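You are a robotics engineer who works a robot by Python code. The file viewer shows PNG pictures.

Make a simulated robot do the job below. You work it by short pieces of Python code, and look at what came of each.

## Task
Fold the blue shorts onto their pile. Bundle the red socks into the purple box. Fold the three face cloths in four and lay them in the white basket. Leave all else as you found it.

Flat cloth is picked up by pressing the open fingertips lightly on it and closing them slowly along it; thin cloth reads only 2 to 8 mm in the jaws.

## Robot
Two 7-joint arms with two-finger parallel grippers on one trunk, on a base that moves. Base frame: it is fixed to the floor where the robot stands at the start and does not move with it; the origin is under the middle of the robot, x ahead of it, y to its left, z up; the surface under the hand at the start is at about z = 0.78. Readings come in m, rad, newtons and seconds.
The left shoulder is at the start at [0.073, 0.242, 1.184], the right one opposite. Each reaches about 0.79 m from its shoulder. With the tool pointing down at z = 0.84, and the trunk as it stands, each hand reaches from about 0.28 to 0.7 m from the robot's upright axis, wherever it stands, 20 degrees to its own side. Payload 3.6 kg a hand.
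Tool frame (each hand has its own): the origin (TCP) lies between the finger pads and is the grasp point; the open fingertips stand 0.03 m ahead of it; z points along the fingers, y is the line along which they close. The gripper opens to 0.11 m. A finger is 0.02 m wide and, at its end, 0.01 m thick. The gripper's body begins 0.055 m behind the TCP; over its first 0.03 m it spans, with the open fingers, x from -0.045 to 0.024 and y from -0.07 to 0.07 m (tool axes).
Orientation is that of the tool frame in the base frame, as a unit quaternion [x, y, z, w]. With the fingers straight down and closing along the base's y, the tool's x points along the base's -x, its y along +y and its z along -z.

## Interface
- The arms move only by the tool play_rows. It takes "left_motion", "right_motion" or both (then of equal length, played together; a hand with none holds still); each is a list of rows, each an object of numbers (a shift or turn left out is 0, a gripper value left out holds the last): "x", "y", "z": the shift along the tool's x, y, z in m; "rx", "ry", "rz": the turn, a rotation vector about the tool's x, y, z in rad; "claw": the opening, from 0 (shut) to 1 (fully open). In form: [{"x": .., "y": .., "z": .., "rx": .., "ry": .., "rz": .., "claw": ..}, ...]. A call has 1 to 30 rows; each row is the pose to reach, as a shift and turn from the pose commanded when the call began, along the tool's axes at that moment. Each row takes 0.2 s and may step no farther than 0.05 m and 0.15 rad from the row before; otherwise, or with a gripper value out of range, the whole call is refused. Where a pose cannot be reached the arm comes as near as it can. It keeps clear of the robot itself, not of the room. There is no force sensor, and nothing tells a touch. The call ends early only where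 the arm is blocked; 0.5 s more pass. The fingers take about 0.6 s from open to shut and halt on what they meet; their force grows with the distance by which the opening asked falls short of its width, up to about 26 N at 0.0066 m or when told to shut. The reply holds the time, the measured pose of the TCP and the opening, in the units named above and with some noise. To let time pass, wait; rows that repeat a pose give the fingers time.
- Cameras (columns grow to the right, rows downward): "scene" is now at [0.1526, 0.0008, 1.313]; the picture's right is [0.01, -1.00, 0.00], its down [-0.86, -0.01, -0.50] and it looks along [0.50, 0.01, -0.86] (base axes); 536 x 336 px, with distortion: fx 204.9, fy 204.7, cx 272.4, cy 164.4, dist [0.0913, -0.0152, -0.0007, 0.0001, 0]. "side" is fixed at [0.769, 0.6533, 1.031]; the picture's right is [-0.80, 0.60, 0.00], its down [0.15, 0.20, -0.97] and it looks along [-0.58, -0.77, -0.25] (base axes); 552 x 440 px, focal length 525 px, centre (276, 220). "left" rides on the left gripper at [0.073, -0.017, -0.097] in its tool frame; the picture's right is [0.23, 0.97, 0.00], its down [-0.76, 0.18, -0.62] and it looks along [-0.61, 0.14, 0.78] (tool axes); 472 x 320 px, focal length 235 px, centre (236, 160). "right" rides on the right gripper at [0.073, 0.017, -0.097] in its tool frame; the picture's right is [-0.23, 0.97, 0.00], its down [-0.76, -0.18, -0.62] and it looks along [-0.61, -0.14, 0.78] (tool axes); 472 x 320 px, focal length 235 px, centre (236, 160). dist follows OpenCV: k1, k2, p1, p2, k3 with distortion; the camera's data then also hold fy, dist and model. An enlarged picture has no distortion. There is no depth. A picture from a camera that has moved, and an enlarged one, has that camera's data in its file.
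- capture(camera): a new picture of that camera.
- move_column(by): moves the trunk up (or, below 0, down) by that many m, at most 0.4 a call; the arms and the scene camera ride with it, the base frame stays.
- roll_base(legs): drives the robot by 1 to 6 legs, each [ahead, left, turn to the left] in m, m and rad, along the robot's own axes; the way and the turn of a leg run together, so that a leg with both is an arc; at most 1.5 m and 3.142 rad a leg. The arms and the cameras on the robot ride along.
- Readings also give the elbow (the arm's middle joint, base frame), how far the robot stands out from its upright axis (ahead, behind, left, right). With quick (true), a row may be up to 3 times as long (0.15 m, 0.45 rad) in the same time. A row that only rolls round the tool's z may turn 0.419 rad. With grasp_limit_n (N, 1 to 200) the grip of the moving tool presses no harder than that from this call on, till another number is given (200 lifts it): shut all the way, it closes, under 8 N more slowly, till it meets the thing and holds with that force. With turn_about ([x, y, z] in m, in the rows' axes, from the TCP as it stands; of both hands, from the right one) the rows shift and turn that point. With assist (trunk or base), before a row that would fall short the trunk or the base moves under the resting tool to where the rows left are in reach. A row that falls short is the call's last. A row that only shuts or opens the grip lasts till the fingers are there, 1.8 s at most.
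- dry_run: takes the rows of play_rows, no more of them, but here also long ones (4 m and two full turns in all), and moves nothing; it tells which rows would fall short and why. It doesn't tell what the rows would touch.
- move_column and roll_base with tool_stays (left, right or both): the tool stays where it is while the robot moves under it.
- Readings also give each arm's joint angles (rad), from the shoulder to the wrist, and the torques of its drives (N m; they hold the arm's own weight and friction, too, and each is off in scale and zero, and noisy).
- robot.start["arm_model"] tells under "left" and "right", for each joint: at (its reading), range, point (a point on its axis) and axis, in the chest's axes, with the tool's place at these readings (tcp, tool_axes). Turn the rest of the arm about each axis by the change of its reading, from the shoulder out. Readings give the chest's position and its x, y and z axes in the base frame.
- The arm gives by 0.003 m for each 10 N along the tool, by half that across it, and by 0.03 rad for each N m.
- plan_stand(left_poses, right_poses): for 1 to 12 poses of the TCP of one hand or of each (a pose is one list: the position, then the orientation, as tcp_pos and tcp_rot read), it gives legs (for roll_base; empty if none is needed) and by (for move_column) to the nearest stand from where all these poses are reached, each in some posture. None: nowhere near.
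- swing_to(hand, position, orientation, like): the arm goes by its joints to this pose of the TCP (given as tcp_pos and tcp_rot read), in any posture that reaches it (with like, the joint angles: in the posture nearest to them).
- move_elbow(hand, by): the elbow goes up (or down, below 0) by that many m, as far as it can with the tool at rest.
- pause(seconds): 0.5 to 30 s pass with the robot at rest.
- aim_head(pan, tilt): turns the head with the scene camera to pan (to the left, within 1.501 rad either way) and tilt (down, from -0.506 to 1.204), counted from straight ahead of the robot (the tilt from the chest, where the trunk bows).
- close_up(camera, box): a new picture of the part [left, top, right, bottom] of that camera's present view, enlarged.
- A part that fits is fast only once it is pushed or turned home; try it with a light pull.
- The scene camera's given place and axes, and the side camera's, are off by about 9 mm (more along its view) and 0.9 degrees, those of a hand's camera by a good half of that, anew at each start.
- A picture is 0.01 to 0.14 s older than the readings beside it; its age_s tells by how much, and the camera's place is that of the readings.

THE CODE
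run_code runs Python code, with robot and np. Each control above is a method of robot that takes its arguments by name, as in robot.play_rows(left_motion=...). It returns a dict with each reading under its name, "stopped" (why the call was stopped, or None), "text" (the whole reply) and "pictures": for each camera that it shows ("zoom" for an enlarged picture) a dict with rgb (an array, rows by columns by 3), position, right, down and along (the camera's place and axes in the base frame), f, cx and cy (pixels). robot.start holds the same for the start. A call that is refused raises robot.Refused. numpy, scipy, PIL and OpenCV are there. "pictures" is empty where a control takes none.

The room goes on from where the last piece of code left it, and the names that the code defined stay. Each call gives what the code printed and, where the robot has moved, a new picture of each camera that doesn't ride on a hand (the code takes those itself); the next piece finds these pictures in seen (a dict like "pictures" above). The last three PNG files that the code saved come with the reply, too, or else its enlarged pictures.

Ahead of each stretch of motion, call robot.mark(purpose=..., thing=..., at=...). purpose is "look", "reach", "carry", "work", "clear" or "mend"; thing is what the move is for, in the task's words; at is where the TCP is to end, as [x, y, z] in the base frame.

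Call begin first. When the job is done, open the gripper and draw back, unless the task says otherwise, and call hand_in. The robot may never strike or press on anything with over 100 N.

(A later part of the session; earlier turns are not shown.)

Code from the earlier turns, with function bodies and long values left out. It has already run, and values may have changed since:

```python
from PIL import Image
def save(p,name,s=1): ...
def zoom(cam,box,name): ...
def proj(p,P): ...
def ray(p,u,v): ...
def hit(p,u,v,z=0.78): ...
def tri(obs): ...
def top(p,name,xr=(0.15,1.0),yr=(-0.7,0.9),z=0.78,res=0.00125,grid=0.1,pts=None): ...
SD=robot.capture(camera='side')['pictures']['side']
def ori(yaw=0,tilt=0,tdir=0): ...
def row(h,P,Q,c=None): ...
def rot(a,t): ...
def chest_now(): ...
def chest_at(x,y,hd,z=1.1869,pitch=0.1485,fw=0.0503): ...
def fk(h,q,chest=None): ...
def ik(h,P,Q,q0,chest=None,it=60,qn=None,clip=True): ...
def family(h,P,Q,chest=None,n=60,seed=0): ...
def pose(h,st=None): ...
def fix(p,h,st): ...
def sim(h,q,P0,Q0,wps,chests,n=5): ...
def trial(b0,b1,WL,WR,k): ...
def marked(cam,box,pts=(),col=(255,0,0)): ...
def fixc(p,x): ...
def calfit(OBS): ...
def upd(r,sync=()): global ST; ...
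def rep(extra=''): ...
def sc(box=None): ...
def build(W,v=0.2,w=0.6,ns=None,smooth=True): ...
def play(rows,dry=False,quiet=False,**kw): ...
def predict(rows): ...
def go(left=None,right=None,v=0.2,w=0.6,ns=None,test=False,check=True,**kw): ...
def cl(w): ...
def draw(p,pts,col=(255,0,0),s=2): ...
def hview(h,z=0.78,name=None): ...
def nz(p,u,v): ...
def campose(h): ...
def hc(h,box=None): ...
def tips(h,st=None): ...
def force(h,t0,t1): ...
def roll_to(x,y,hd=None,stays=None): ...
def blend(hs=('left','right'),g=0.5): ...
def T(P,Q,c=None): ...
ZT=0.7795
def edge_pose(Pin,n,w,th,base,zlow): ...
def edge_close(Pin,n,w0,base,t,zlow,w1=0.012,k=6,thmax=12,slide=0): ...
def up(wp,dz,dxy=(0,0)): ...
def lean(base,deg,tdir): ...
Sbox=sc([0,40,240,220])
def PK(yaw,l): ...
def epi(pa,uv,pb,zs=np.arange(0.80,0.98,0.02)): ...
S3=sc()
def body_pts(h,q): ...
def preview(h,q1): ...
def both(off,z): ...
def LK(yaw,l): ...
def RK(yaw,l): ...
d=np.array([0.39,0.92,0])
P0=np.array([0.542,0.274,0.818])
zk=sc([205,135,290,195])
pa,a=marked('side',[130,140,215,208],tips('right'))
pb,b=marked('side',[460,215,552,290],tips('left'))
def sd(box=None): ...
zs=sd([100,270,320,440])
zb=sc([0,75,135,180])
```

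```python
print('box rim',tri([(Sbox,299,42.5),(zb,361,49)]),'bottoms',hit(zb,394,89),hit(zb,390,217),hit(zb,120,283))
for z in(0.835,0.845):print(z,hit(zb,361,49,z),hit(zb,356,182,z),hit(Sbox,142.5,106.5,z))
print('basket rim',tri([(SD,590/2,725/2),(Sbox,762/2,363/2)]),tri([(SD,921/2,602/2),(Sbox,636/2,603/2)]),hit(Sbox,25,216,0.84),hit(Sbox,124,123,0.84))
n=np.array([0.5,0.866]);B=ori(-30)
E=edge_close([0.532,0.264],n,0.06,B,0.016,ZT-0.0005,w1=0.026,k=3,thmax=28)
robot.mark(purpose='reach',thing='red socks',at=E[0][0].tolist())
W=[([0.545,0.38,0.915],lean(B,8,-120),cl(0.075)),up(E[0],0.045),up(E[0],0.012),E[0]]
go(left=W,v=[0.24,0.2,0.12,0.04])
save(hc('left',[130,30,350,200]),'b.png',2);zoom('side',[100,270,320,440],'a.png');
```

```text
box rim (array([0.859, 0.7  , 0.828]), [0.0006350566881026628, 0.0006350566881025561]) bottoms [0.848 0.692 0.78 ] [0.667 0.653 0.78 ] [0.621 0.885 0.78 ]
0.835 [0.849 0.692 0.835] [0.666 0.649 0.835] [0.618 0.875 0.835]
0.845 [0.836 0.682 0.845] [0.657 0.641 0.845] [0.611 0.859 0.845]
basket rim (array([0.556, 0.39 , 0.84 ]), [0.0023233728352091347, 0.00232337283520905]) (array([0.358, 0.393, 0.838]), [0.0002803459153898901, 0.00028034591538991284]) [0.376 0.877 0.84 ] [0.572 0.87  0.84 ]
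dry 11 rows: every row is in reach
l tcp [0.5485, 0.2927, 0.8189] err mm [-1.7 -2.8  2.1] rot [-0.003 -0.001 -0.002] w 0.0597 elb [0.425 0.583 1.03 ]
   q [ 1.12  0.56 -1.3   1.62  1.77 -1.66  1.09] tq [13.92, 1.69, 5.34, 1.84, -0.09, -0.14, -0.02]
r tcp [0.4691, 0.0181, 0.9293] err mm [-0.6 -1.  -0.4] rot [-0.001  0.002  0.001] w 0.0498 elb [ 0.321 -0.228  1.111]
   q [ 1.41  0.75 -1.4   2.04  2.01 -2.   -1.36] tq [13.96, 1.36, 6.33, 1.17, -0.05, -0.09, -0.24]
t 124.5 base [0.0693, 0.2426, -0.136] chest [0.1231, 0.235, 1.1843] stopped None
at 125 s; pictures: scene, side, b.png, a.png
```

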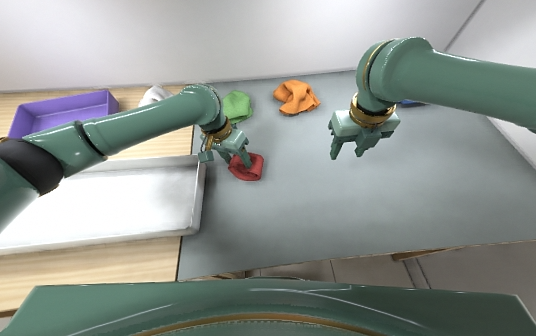

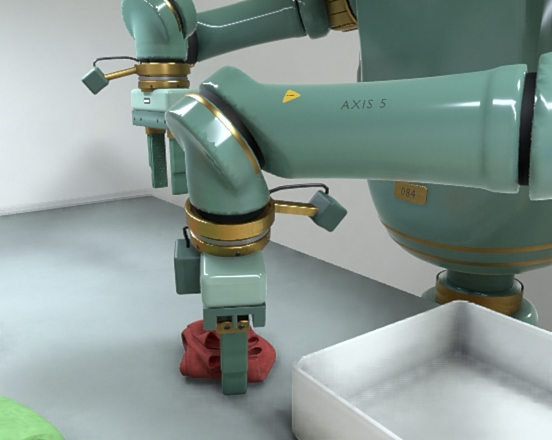

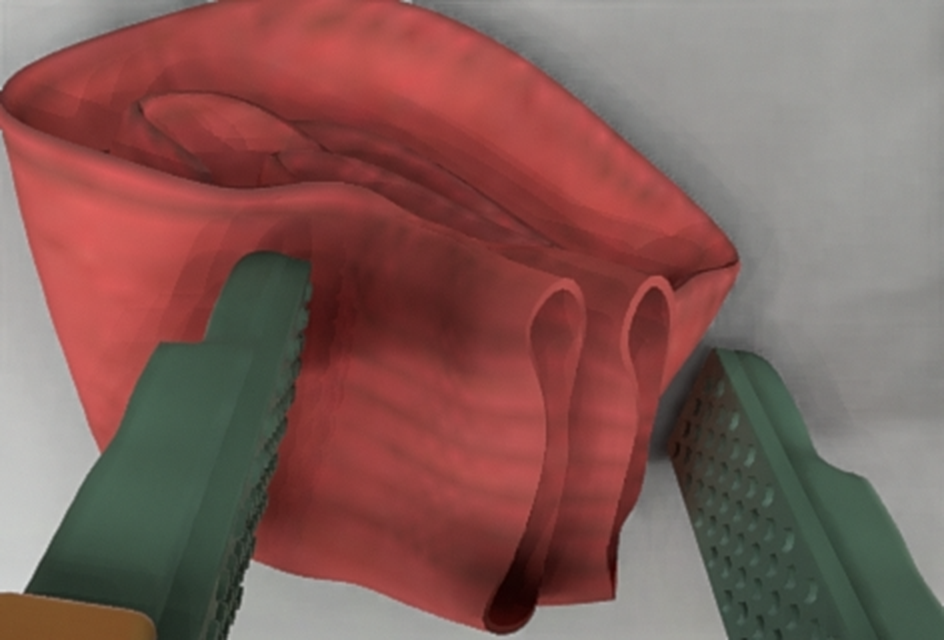

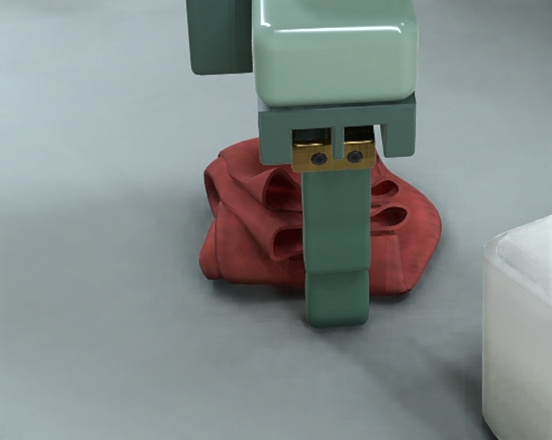

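```python
go(left=E[1:]+[(None,None,0.0)],check=False)
save(hc('left',[130,30,350,200]),'b.png',2)
robot.mark(purpose='carry',thing='red socks',at=[0.715,0.75,0.83])
W=[T([0.54,0.278,0.83],lean(B,22,-120)),T([0.55,0.32,0.915],lean(B,10,-120)),T([0.62,0.52,0.945],lean(ori(-45),8,20)),T([0.745,0.76,0.915],lean(ori(-65),30,25))]
go(left=W,test=True)
go(left=W,v=[0.12,0.2,0.24,0.24])
L1=hview('left');zb=sc([0,60,150,180]);save(zb,'a.png',2)
```

```text
l tcp [0.5423, 0.2853, 0.8167] err mm [-2.5 -0.8  2.3] rot [-0.012  0.006  0.002] w 0.0117 elb [0.415 0.591 1.014]
   q [ 1.03  0.58 -1.19  1.55  1.92 -1.55  0.86] tq [12.83, 2.23, 5.14, 1.53, -0.79, 0.04, -0.18]
r tcp [0.4689, 0.0184, 0.9294] err mm [-0.8 -0.7 -0.3] rot [-0.001  0.002  0.001] w 0.0498 elb [ 0.321 -0.228  1.111]
   q [ 1.41  0.75 -1.4   2.04  2.01 -2.   -1.36] tq [14.18, 1.12, 6.44, 2.01, 0.07, -0.12, -0.11]
t 126.5 base [0.0693, 0.2426, -0.136] chest [0.1228, 0.2353, 1.1842] stopped None 
pred l [ 1.186  1.108 -0.983  1.156  1.401 -1.331 -0.579] elbow end [0.356 0.718 1.113] ymin 0.593 zmin 1.028 err 0.000 marg 0.67
dry 18 rows: every row is in reach
dry 16 rows: every row is in reach
l tcp [0.7296, 0.7531, 0.94] err mm [-1.8 -0.6 -1. ] rot [ 0.002  0.007 -0.003] w 0.0104 elb [0.353 0.719 1.113]
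   q [ 1.18  1.12 -0.99  1.18  1.4  -1.33 -0.56] tq [14.31, 7.32, 7.93, 1.62, -0.59, 0.15, -0.26]
r tcp [0.4696, 0.0185, 0.9292] err mm [-0.1 -0.6 -0.5] rot [-0.001  0.002  0.001] w 0.0498 elb [ 0.321 -0.228  1.111]
   q [ 1.41  0.75 -1.4   2.04  2.01 -2.   -1.36] tq [14.47, 0.29, 6.65, 1.49, 0.08, -0.15, -0.2]
t 130.5 base [0.0693, 0.2426, -0.136] chest [0.1236, 0.2354, 1.1845] stopped None
at 131 s; pictures: scene, side, b.png, l.png, a.png
```

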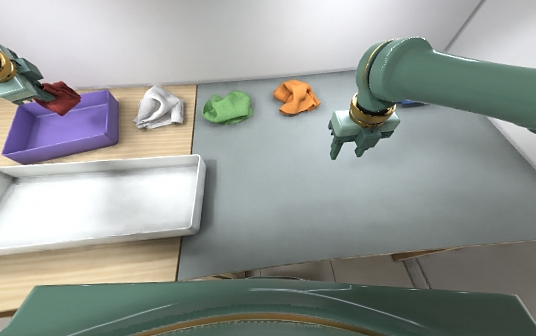

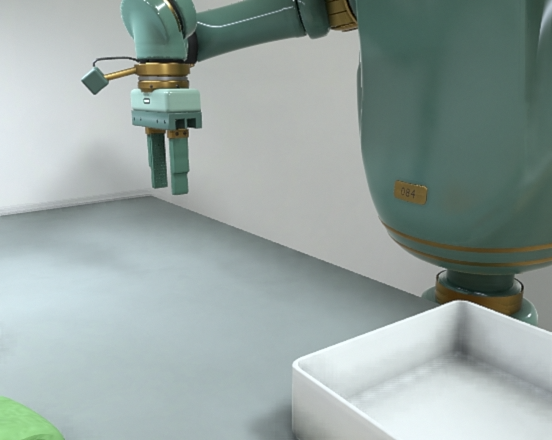

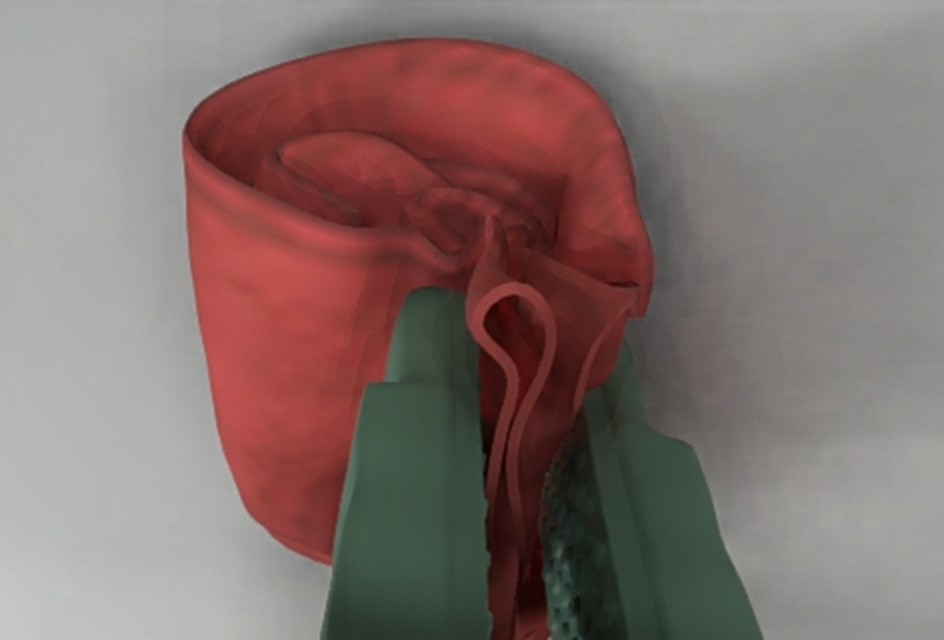

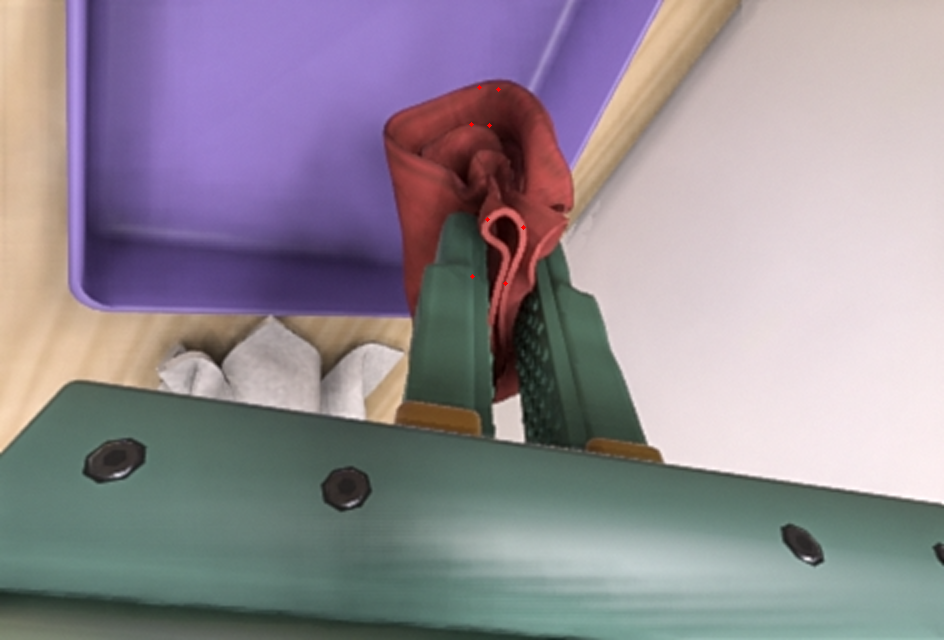

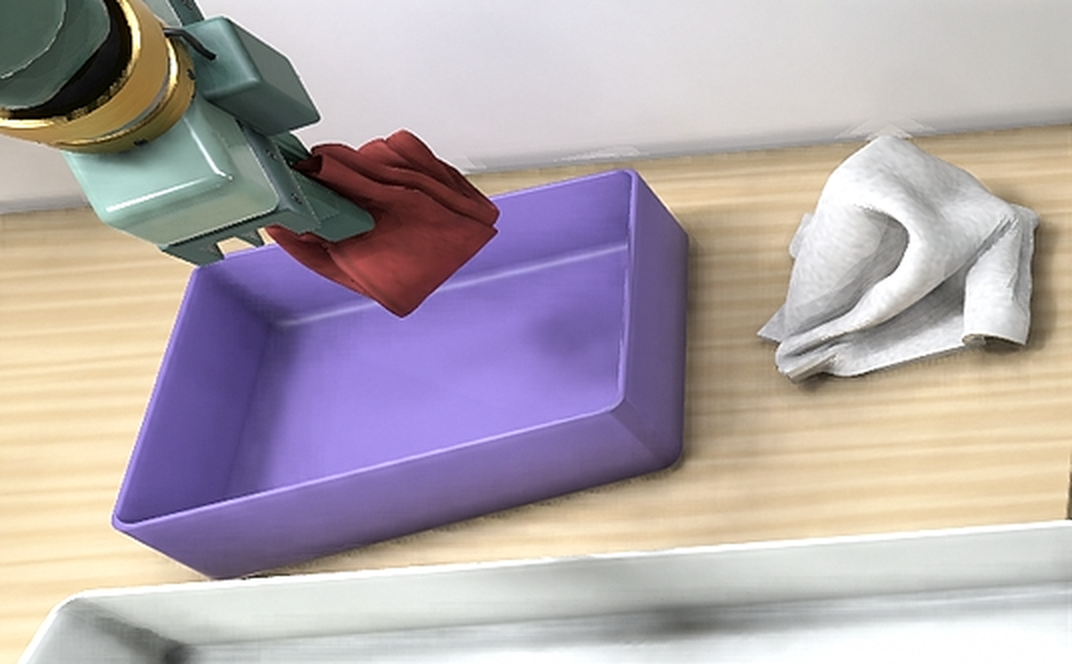

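```python
blend(('left',),0.5)
n=np.array([-0.996,0.087]);B=ori(85)
E=edge_close([0.75,0.745],n,0.058,B,0.022,0.790,w1=0.012,k=3,thmax=27)[::-1]
E0=(E[0][0],E[0][1],0.0)
W=[T([0.745,0.755,0.905],lean(ori(-15),29,15)),T([0.745,0.75,0.89],lean(ori(35),28,5)),up(E0,0.07),up(E0,0.02),E0]
go(left=W+E[1:],test=True)
go(left=W,v=[0.2,0.2,0.2,0.15,0.06],w=0.72)
L1=hview('left');zb=sc([0,60,150,180]);save(zb,'a.png',2)
```

```text
pred l [ 1.051  0.959 -0.906  0.787  1.67  -1.217  1.657] elbow end [0.373 0.69  1.073] ymin 0.684 zmin 1.064 err 0.000 marg 0.71
dry 30 rows: every row is in reach
dry 25 rows: every row is in reach
l tcp [0.7328, 0.7428, 0.822] err mm [ 1.7 -3.9 -0.2] rot [ 0.005 -0.008 -0.   ] w 0.0103 elb [0.376 0.683 1.062]
   q [ 1.    0.92 -0.85  0.75  1.62 -1.04  1.55] tq [11.94, 8.78, 4.58, 1.42, -0.36, -0.02, -0.03]
r tcp [0.469, 0.0179, 0.9292] err mm [-0.7 -1.2 -0.5] rot [-0.001  0.002  0.001] w 0.0498 elb [ 0.32  -0.23   1.111]
   q [ 1.41  0.75 -1.4   2.03  2.   -1.99 -1.36] tq [13.6, 0.81, 6.67, 1.32, -0.04, -0.11, -0.21]
t 136.4 base [0.0693, 0.2426, -0.136] chest [0.1226, 0.2355, 1.1854] stopped None
at 137 s; pictures: scene, side, l.png, a.png
```

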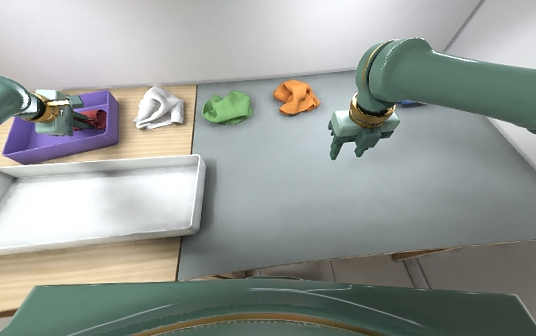

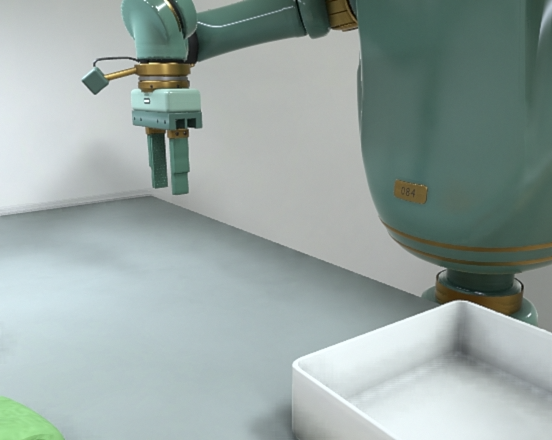

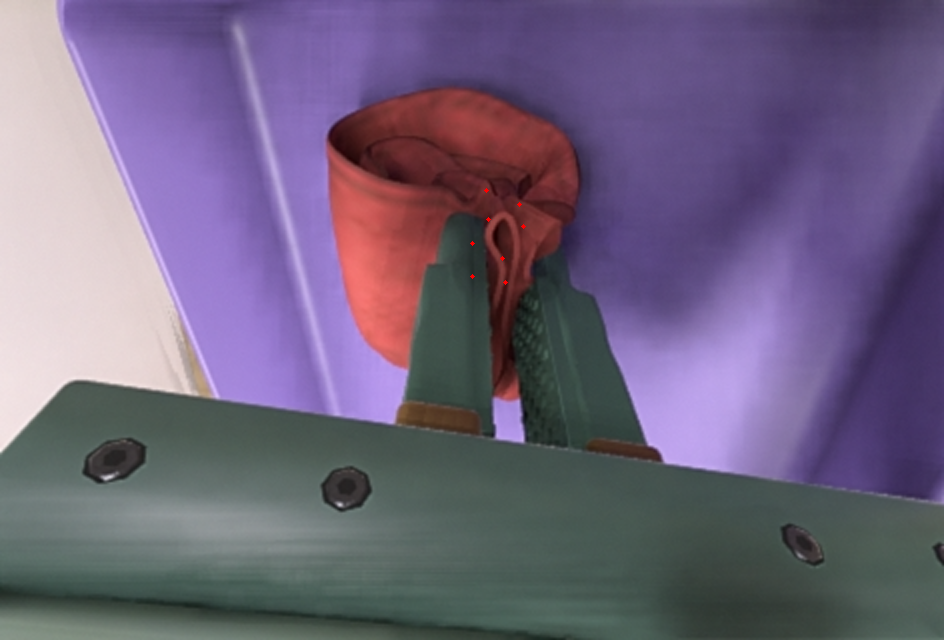

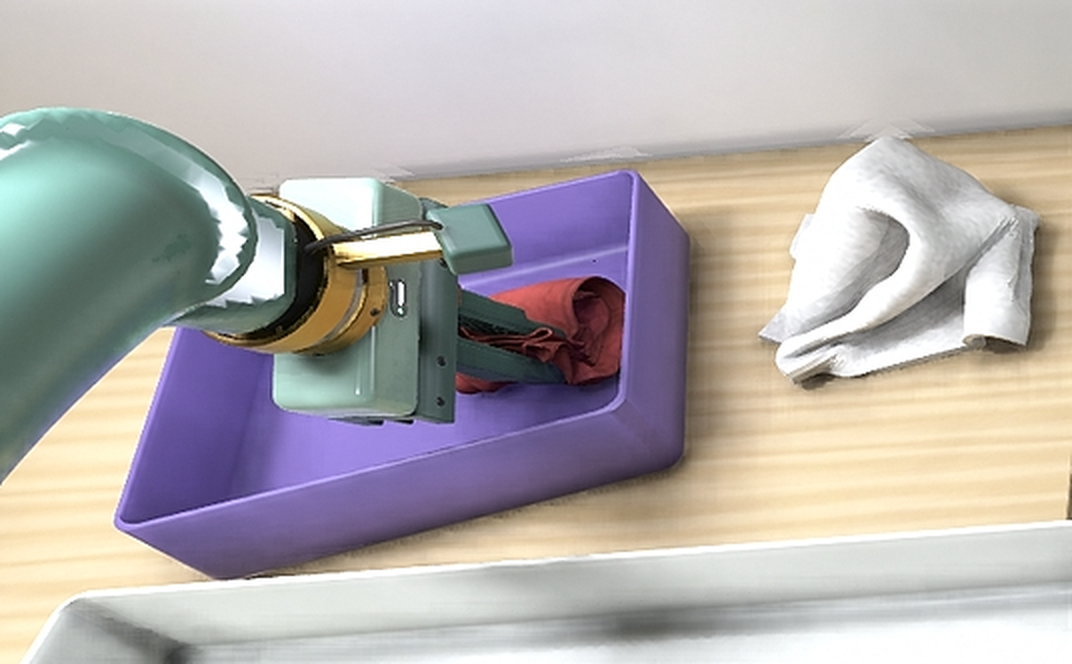

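```python
robot.mark(purpose='clear',thing='red socks',at=[0.66,0.66,0.95])
e1=edge_pose([0.75,0.745],n,0.032,24,B,0.789)
e2=edge_pose([0.738,0.746],n,0.032,22,B,0.797)
e3=edge_pose([0.718,0.748],n,0.026,20,B,0.812)
W=[e1,e2,e3,up(e3,0.06,(0.003,0)),([0.66,0.66,0.95],lean(ori(40),15,0),cl(0.04))]
go(left=W,v=[0.04,0.05,0.06,0.15,0.22],ns=[2,0,0,0,0])
zb=sc([40,80,140,150]);save(zb,'a.png',2);L1=hview('left')
```

```text
dry 16 rows: every row is in reach
l tcp [0.6581, 0.659, 0.9486] err mm [-1.9 -1.  -1.4] rot [ 0.006 -0.007  0.001] w 0.0399 elb [0.33  0.739 1.12 ]
   q [ 1.08  1.21 -0.89  1.53  1.76 -1.66  1.58] tq [13.05, 7.78, 8.48, 1.91, -0.17, 0.02, -0.05]
r tcp [0.4695, 0.0185, 0.9292] err mm [-0.2 -0.6 -0.5] rot [-0.001  0.002  0.001] w 0.0498 elb [ 0.32  -0.228  1.112]
   q [ 1.41  0.75 -1.4   2.03  2.01 -1.99 -1.36] tq [14.21, 1.16, 6.38, 1.79, 0.03, -0.02, -0.21]
t 140.6 base [0.0693, 0.2426, -0.136] chest [0.1239, 0.2358, 1.1856] stopped None
at 141 s; pictures: scene, side, a.png, l.png
```

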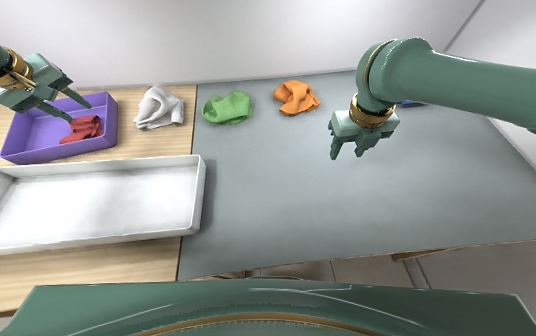

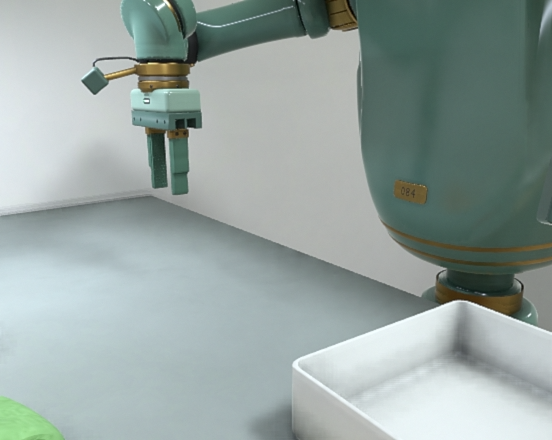

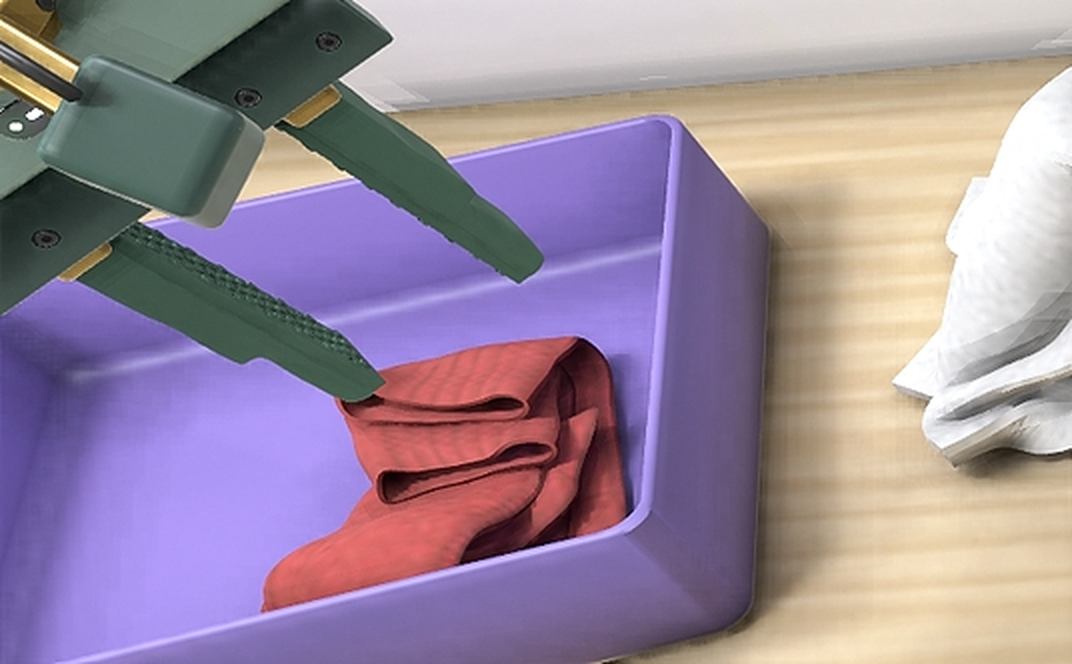

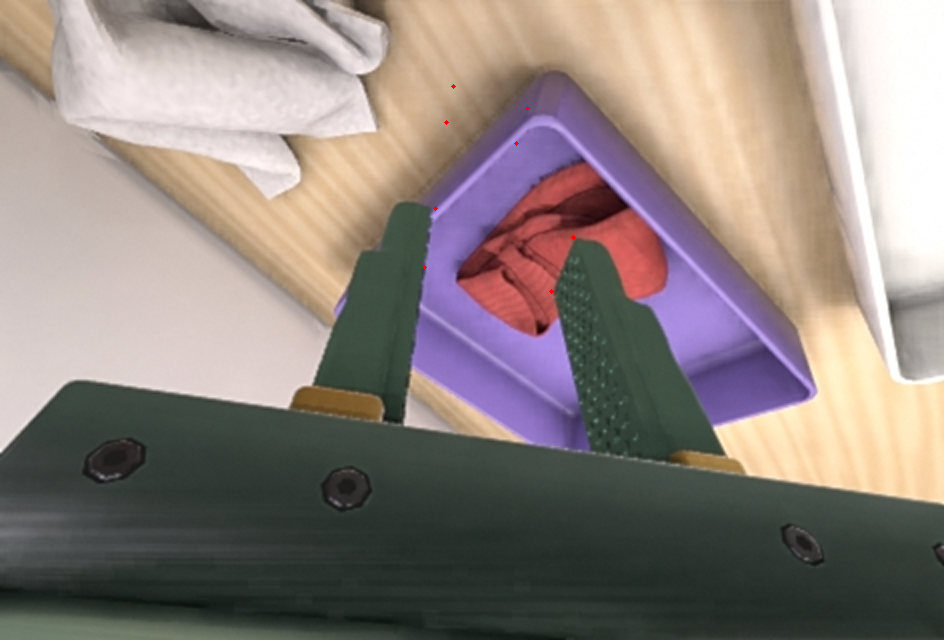

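```python
blend(('left',),0.5)
zl=hc('left',[205,55,365,185]);save(zl,'b.png',2)
zb2=sc([0,60,150,180]);save(zb2,'a.png',2)
top(zl,'t1.png',xr=(0.62,0.88),yr=(0.64,0.88),res=0.0004,grid=0.02,z=0.797)
```

```text
at 141 s; pictures: b.png, a.png, t1.png
```

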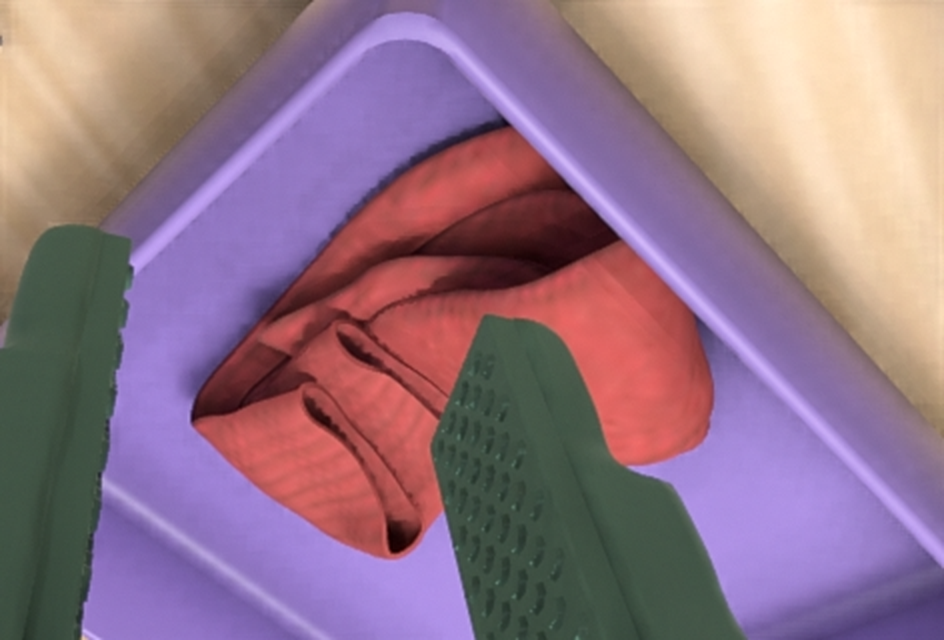

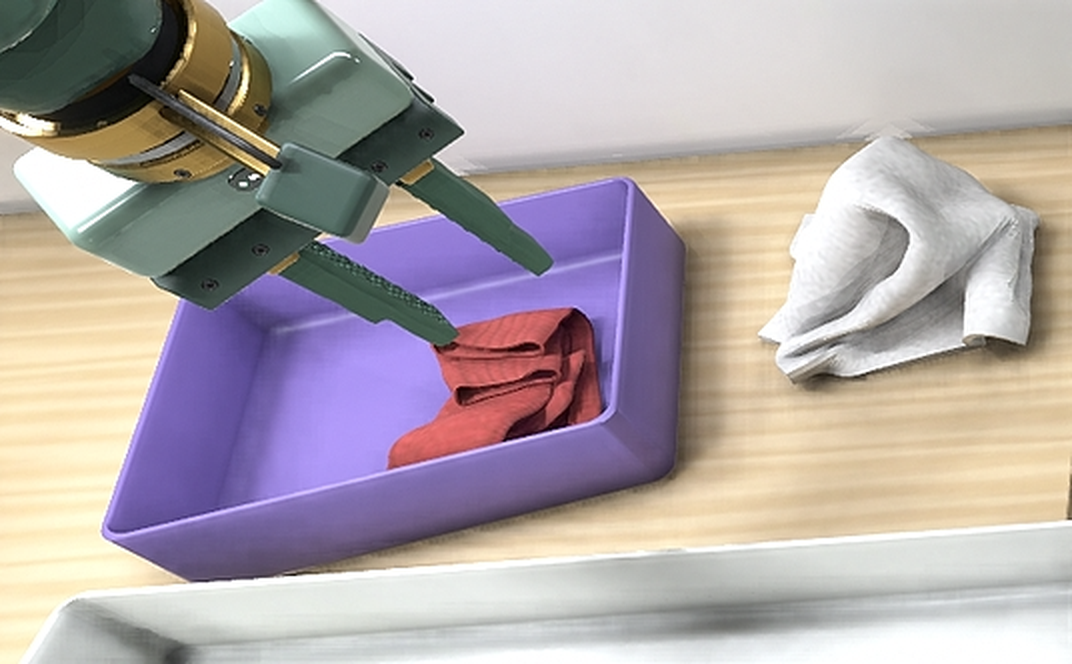

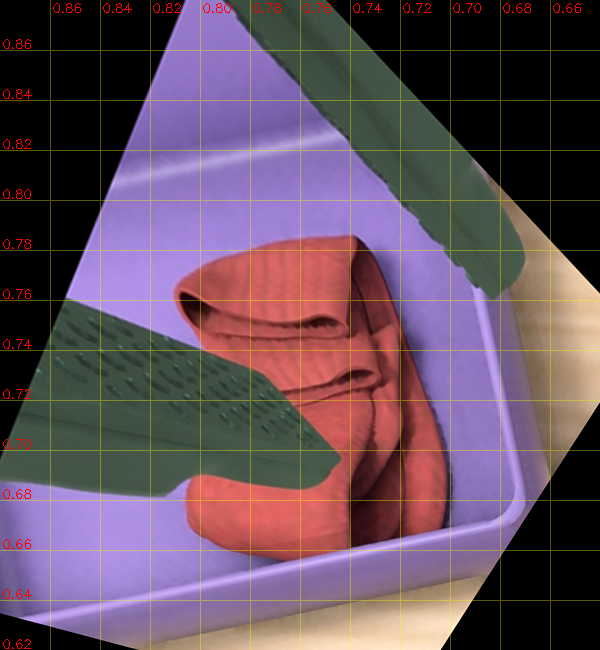

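```python
print('top cuff r',tri([(zb,527/2,405/2),(zl,305/2,388/2)]),'top cuff l',tri([(zb,345/2,403/2),(zl,400/2,552/2)]),'low cuff r',tri([(zb,556/2,452/2),(zl,340/2,325/2)]))
print('fold r',tri([(zb,582/2,338/2),(zl,193/2,417/2)]),'horn',tri([(zb,597/2,410/2),(zl,265/2,325/2)]))
print('rim nr',tri([(zb,638/2,522/2),(zl,402/2,25/2)]), 'low cuff l',hit(zb,190,243,0.81),'toe fold left',tri([(zb,265/2,590/2),(zl,705/2,430/2)]))
zz=sc([55,105,112,150]);save(zz,'a.png',2)
```

```text
top cuff r (array([0.752, 0.745, 0.793]), [0.0005459021839968003, 0.00054590218399658]) top cuff l (array([0.769, 0.818, 0.785]), [0.0014863433527595542, 0.0014863433527594586]) low cuff r (array([0.736, 0.736, 0.786]), [0.0006837556174022973, 0.0006837556174021686])
fold r (array([0.796, 0.747, 0.78 ]), [0.00046015496091339714, 0.00046015496091327744]) horn (array([0.753, 0.726, 0.787]), [0.000420641973063696, 0.0004206419730641287])
rim nr (array([0.668, 0.665, 0.823]), [4.297259191277247e-06, 4.297259191400573e-06]) low cuff l [0.705 0.765 0.81 ] toe fold left (array([0.662, 0.782, 0.816]), [0.001598441094989436, 0.0015984410949894947])
at 141 s; pictures: a.png
```

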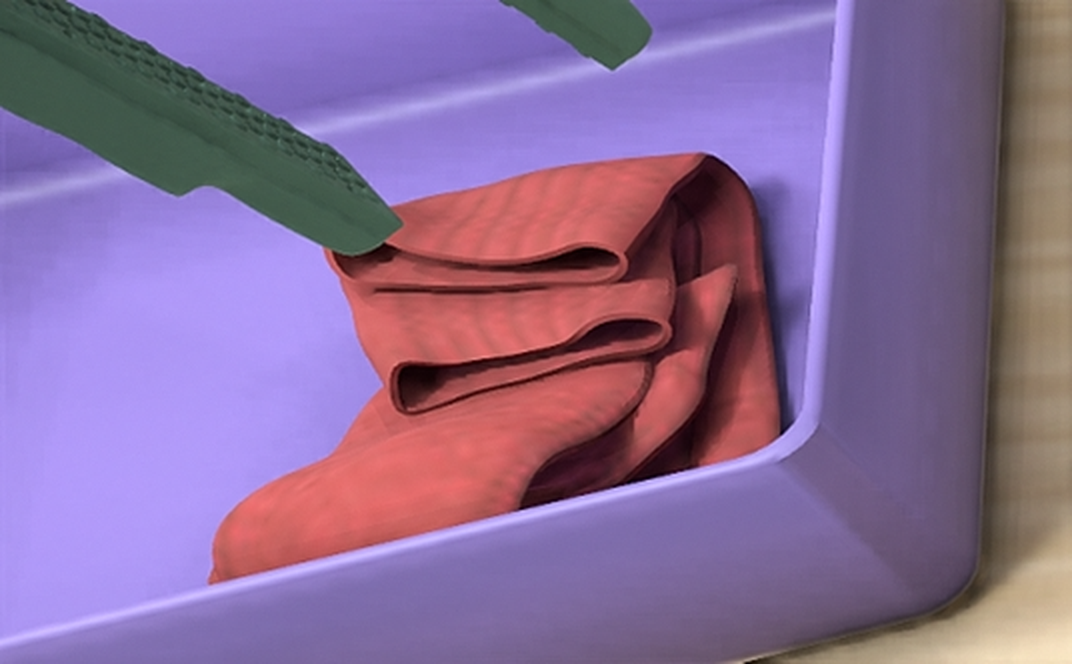

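```python
Q=lean(ori(10),28,10)
robot.mark(purpose='mend',thing='red socks',at=[0.70,0.75,0.85])
W=[T([0.735,0.745,0.875],Q,cl(0.036)),T([0.76,0.767,0.835],Q,cl(0.036))]
go(left=W+[T([0.763,0.768,0.797],Q)],test=True)
go(left=W,v=0.18)
L1=hc('left');t=tips('left');Image.fromarray(draw(L1,t+[x*[1,1,0]+[0,0,0.803] for x in t])).save('l.png')
top(L1,'t1.png',xr=(0.62,0.88),yr=(0.64,0.88),res=0.0004,grid=0.02,z=0.803)
```

```text
pred l [ 1.076  0.832 -0.804  0.585  1.434 -1.021  0.204] elbow end [0.395 0.661 1.063] ymin 0.661 zmin 1.063 err 0.000 marg 0.55
dry 8 rows: every row is in reach
dry 7 rows: every row is in reach
l tcp [0.75, 0.7634, 0.8604] err mm [ 3.9 -1.2 -1.1] rot [-0.006  0.005 -0.003] w 0.0360 elb [0.385 0.677 1.073]
   q [ 1.09  0.91 -0.8   0.74  1.45 -1.14  0.33] tq [16.39, 8.38, 5.85, 2.26, -0.16, 0.32, -0.07]
r tcp [0.4696, 0.0185, 0.9291] err mm [-0.1 -0.6 -0.6] rot [-0.001  0.002  0.001] w 0.0498 elb [ 0.323 -0.224  1.113]
   q [ 1.41  0.75 -1.4   2.03  2.01 -1.99 -1.36] tq [14.37, 0.97, 6.29, 1.89, 0.11, -0.09, -0.18]
t 143.2 base [0.0693, 0.2426, -0.136] chest [0.124, 0.2358, 1.1856] stopped None
at 143 s; pictures: scene, side, l.png, t1.png
```

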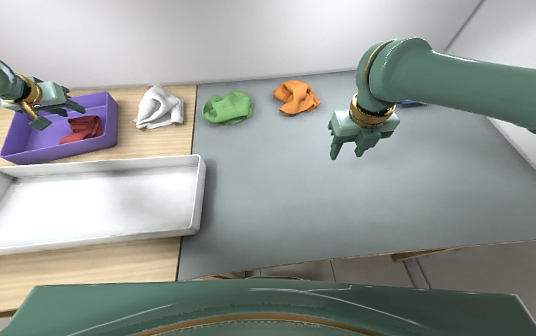

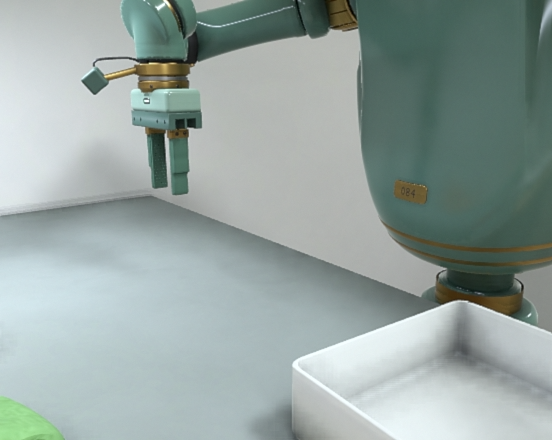

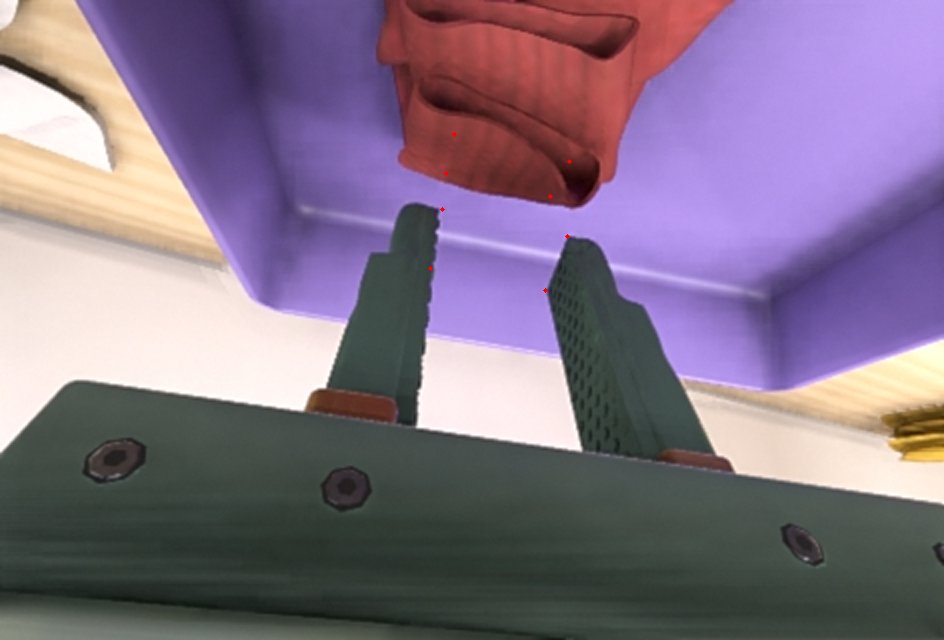

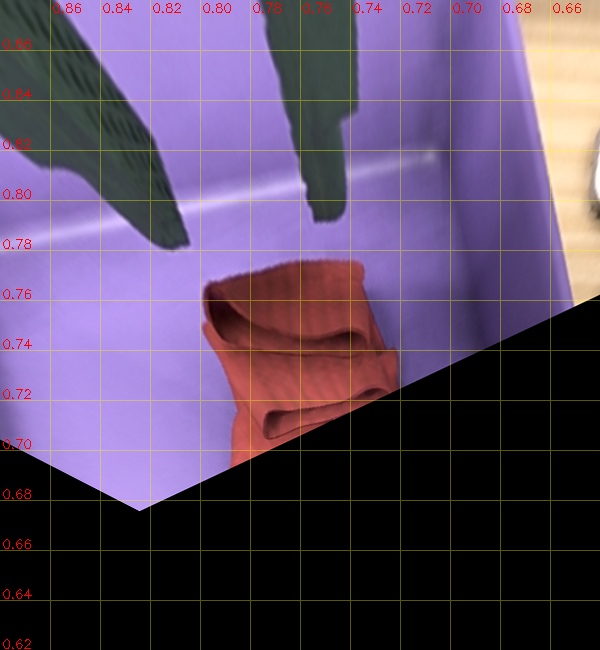

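```python
print(tri([(L1,421/2,90/2),(zl,305/2,386/2)]),tri([(L1,582/2,205/2),(zl,398/2,556/2)]),tri([(L1,409/2,8/2),(zl,340/2,323/2)]),tri([(L1,400/2,160/2),(zl,193/2,417/2)]))
```

```text
(array([0.741, 0.734, 0.808]), [0.0007696424868684592, 0.0007696424868685287]) (array([0.743, 0.785, 0.823]), [0.0005223182718800813, 0.0005223182718800419]) (array([0.726, 0.726, 0.802]), [0.0005544557064339316, 0.0005544557064339728]) (array([0.784, 0.737, 0.795]), [0.001014967087574369, 0.0010149670875742628])
at 143 s; pictures: none, as the robot has not moved
```

```python
blend(('left',),0.5)
go(left=[T([0.765,0.763,0.812],Q),T([0.765,0.763,0.7985],Q),(None,None,0.0)],v=[0.1,0.04,0.1],ns=[0,0,2],check=False)
save(hc('left',[130,0,350,170]),'b.png',2)
```

```text
l tcp [0.7512, 0.7586, 0.8254] err mm [ 0.1 -2.   0.4] rot [ 0.    -0.002 -0.001] w 0.0074 elb [0.393 0.664 1.062]
   q [ 1.06  0.84 -0.79  0.62  1.41 -1.03  0.24] tq [15.52, 7.81, 4.96, 2.51, -0.09, 0.16, -0.17]
r tcp [0.4695, 0.0184, 0.9292] err mm [-0.2 -0.7 -0.5] rot [-0.001  0.002  0.001] w 0.0498 elb [ 0.323 -0.224  1.113]
   q [ 1.41  0.75 -1.4   2.03  2.01 -1.99 -1.36] tq [13.95, 0.88, 6.3, 1.2, 0.12, -0.08, -0.16]
t 150.1 base [0.0693, 0.2426, -0.136] chest [0.1239, 0.2357, 1.1856] stopped None
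at 150 s; pictures: scene, side, b.png
```

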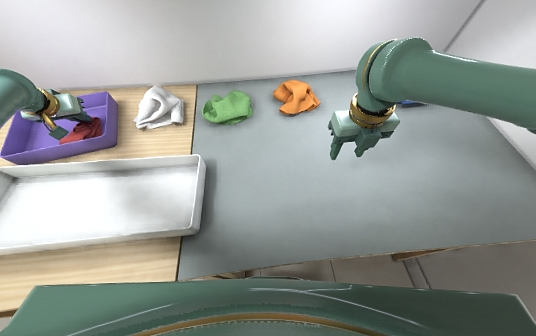

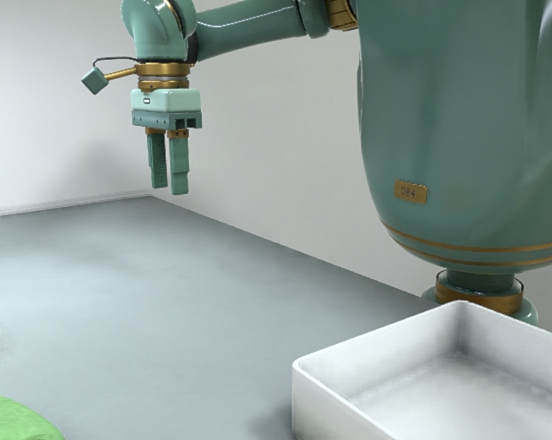

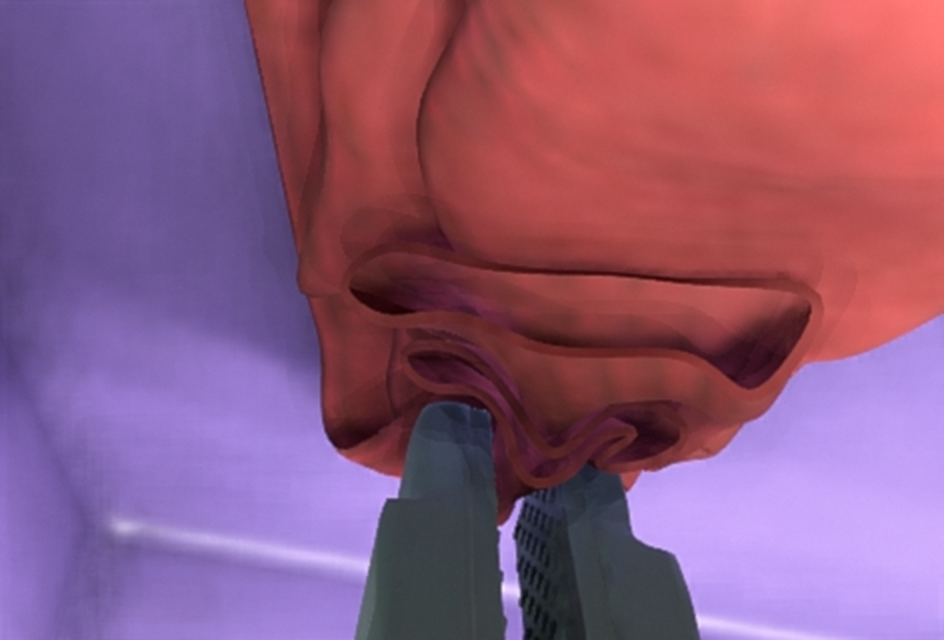

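```python
go(left=[T([0.758,0.762,0.818],Q),T([0.733,0.759,0.832],Q),T([0.708,0.756,0.826],Q)],v=0.08)
save(hc('left'),'b.png',2);zz=sc([45,95,120,152]);save(zz,'a.png',2)
```

```text
dry 6 rows: every row is in reach
l tcp [0.6924, 0.7533, 0.8515] err mm [-1.7 -0.3 -1. ] rot [ 0.003 -0.006 -0.003] w 0.0067 elb [0.323 0.733 1.085]
   q [ 0.87  1.16 -0.87  1.19  1.45 -1.04  0.6 ] tq [12.73, 11.74, 7.95, 1.31, -0.18, 0.15, -0.18]
r tcp [0.4693, 0.0184, 0.9293] err mm [-0.4 -0.7 -0.4] rot [-0.001  0.002 -0.001] w 0.0498 elb [ 0.317 -0.228  1.109]
   q [ 1.41  0.75 -1.4   2.03  2.01 -2.   -1.36] tq [14.2, 1.01, 6.4, 1.82, -0.09, -0.11, -0.1]
t 151.7 base [0.0693, 0.2426, -0.136] chest [0.1238, 0.2359, 1.1853] stopped None
at 152 s; pictures: scene, side, b.png, a.png
```

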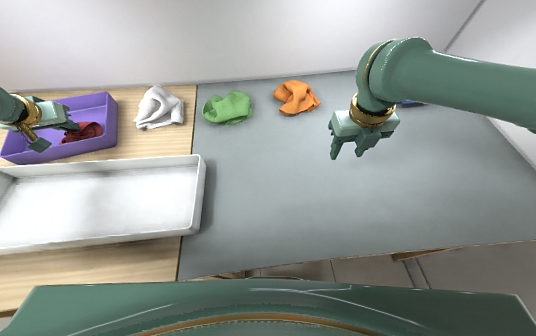

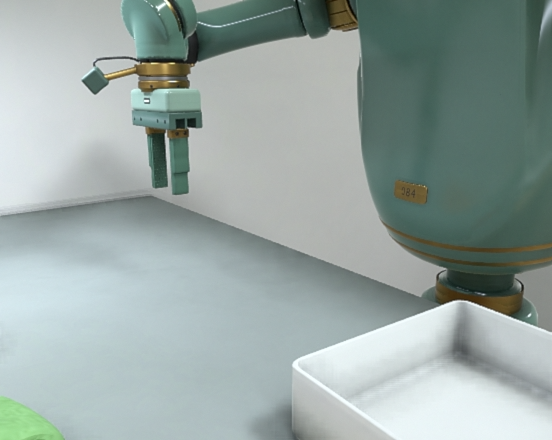

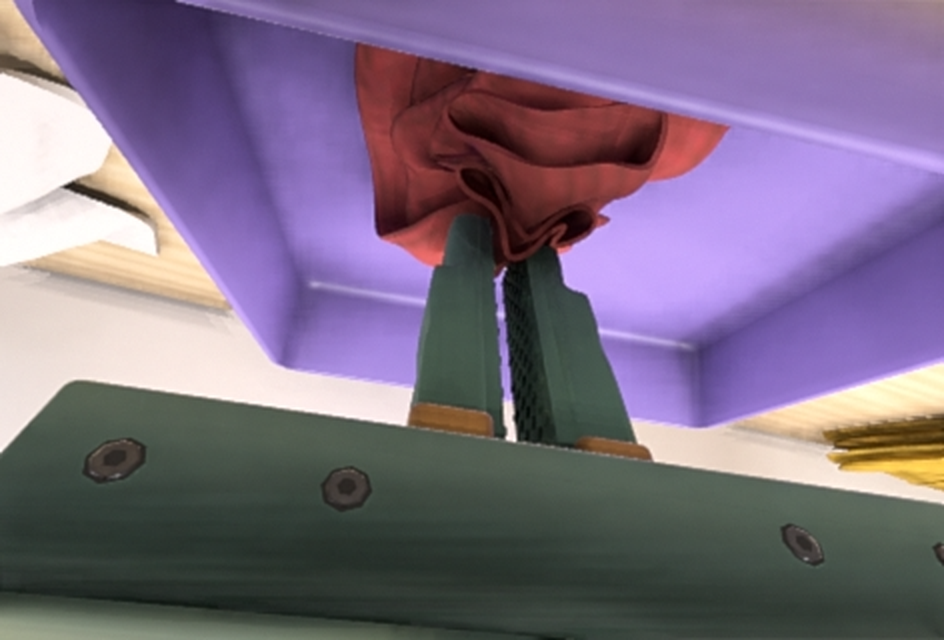

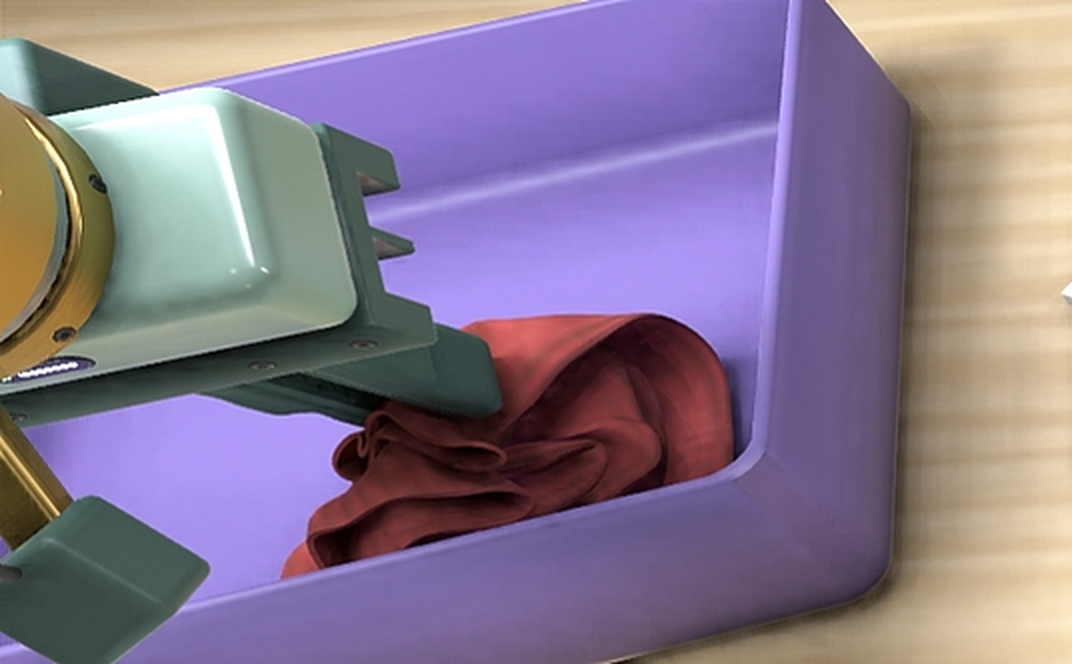

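```python
robot.mark(purpose='clear',thing='red socks',at=[0.66,0.60,0.96])
go(left=[T([0.703,0.756,0.821],Q),T([0.703,0.756,0.825],Q,cl(0.036)),T([0.703,0.755,0.875],Q,cl(0.036)),([0.665,0.62,0.96],lean(ori(0),18,0),cl(0.04))],v=[0.05,0.05,0.13,0.22])
zz=sc([45,95,120,152]);save(zz,'a.png',2);L1=hc('left');save(L1,'l.png',2)
```

```text
dry 8 rows: every row is in reach
l tcp [0.6642, 0.6198, 0.9622] err mm [-0.8 -0.2  2.2] rot [ 0.004 -0.003  0.003] w 0.0399 elb [0.335 0.733 1.114]
   q [ 1.1   1.17 -0.88  1.63  1.71 -1.7   1.02] tq [13.77, 6.0, 8.34, 1.61, -0.2, 0.18, -0.09]
r tcp [0.4696, 0.0187, 0.9292] err mm [-0.1 -0.4 -0.5] rot [-0.001  0.002  0.001] w 0.0498 elb [ 0.317 -0.229  1.11 ]
   q [ 1.41  0.75 -1.4   2.03  2.01 -2.   -1.36] tq [13.47, 1.67, 6.03, 1.4, 0.01, -0.04, -0.14]
t 153.9 base [0.0693, 0.2426, -0.136] chest [0.1241, 0.2361, 1.1853] stopped None
at 154 s; pictures: scene, side, a.png, l.png
```

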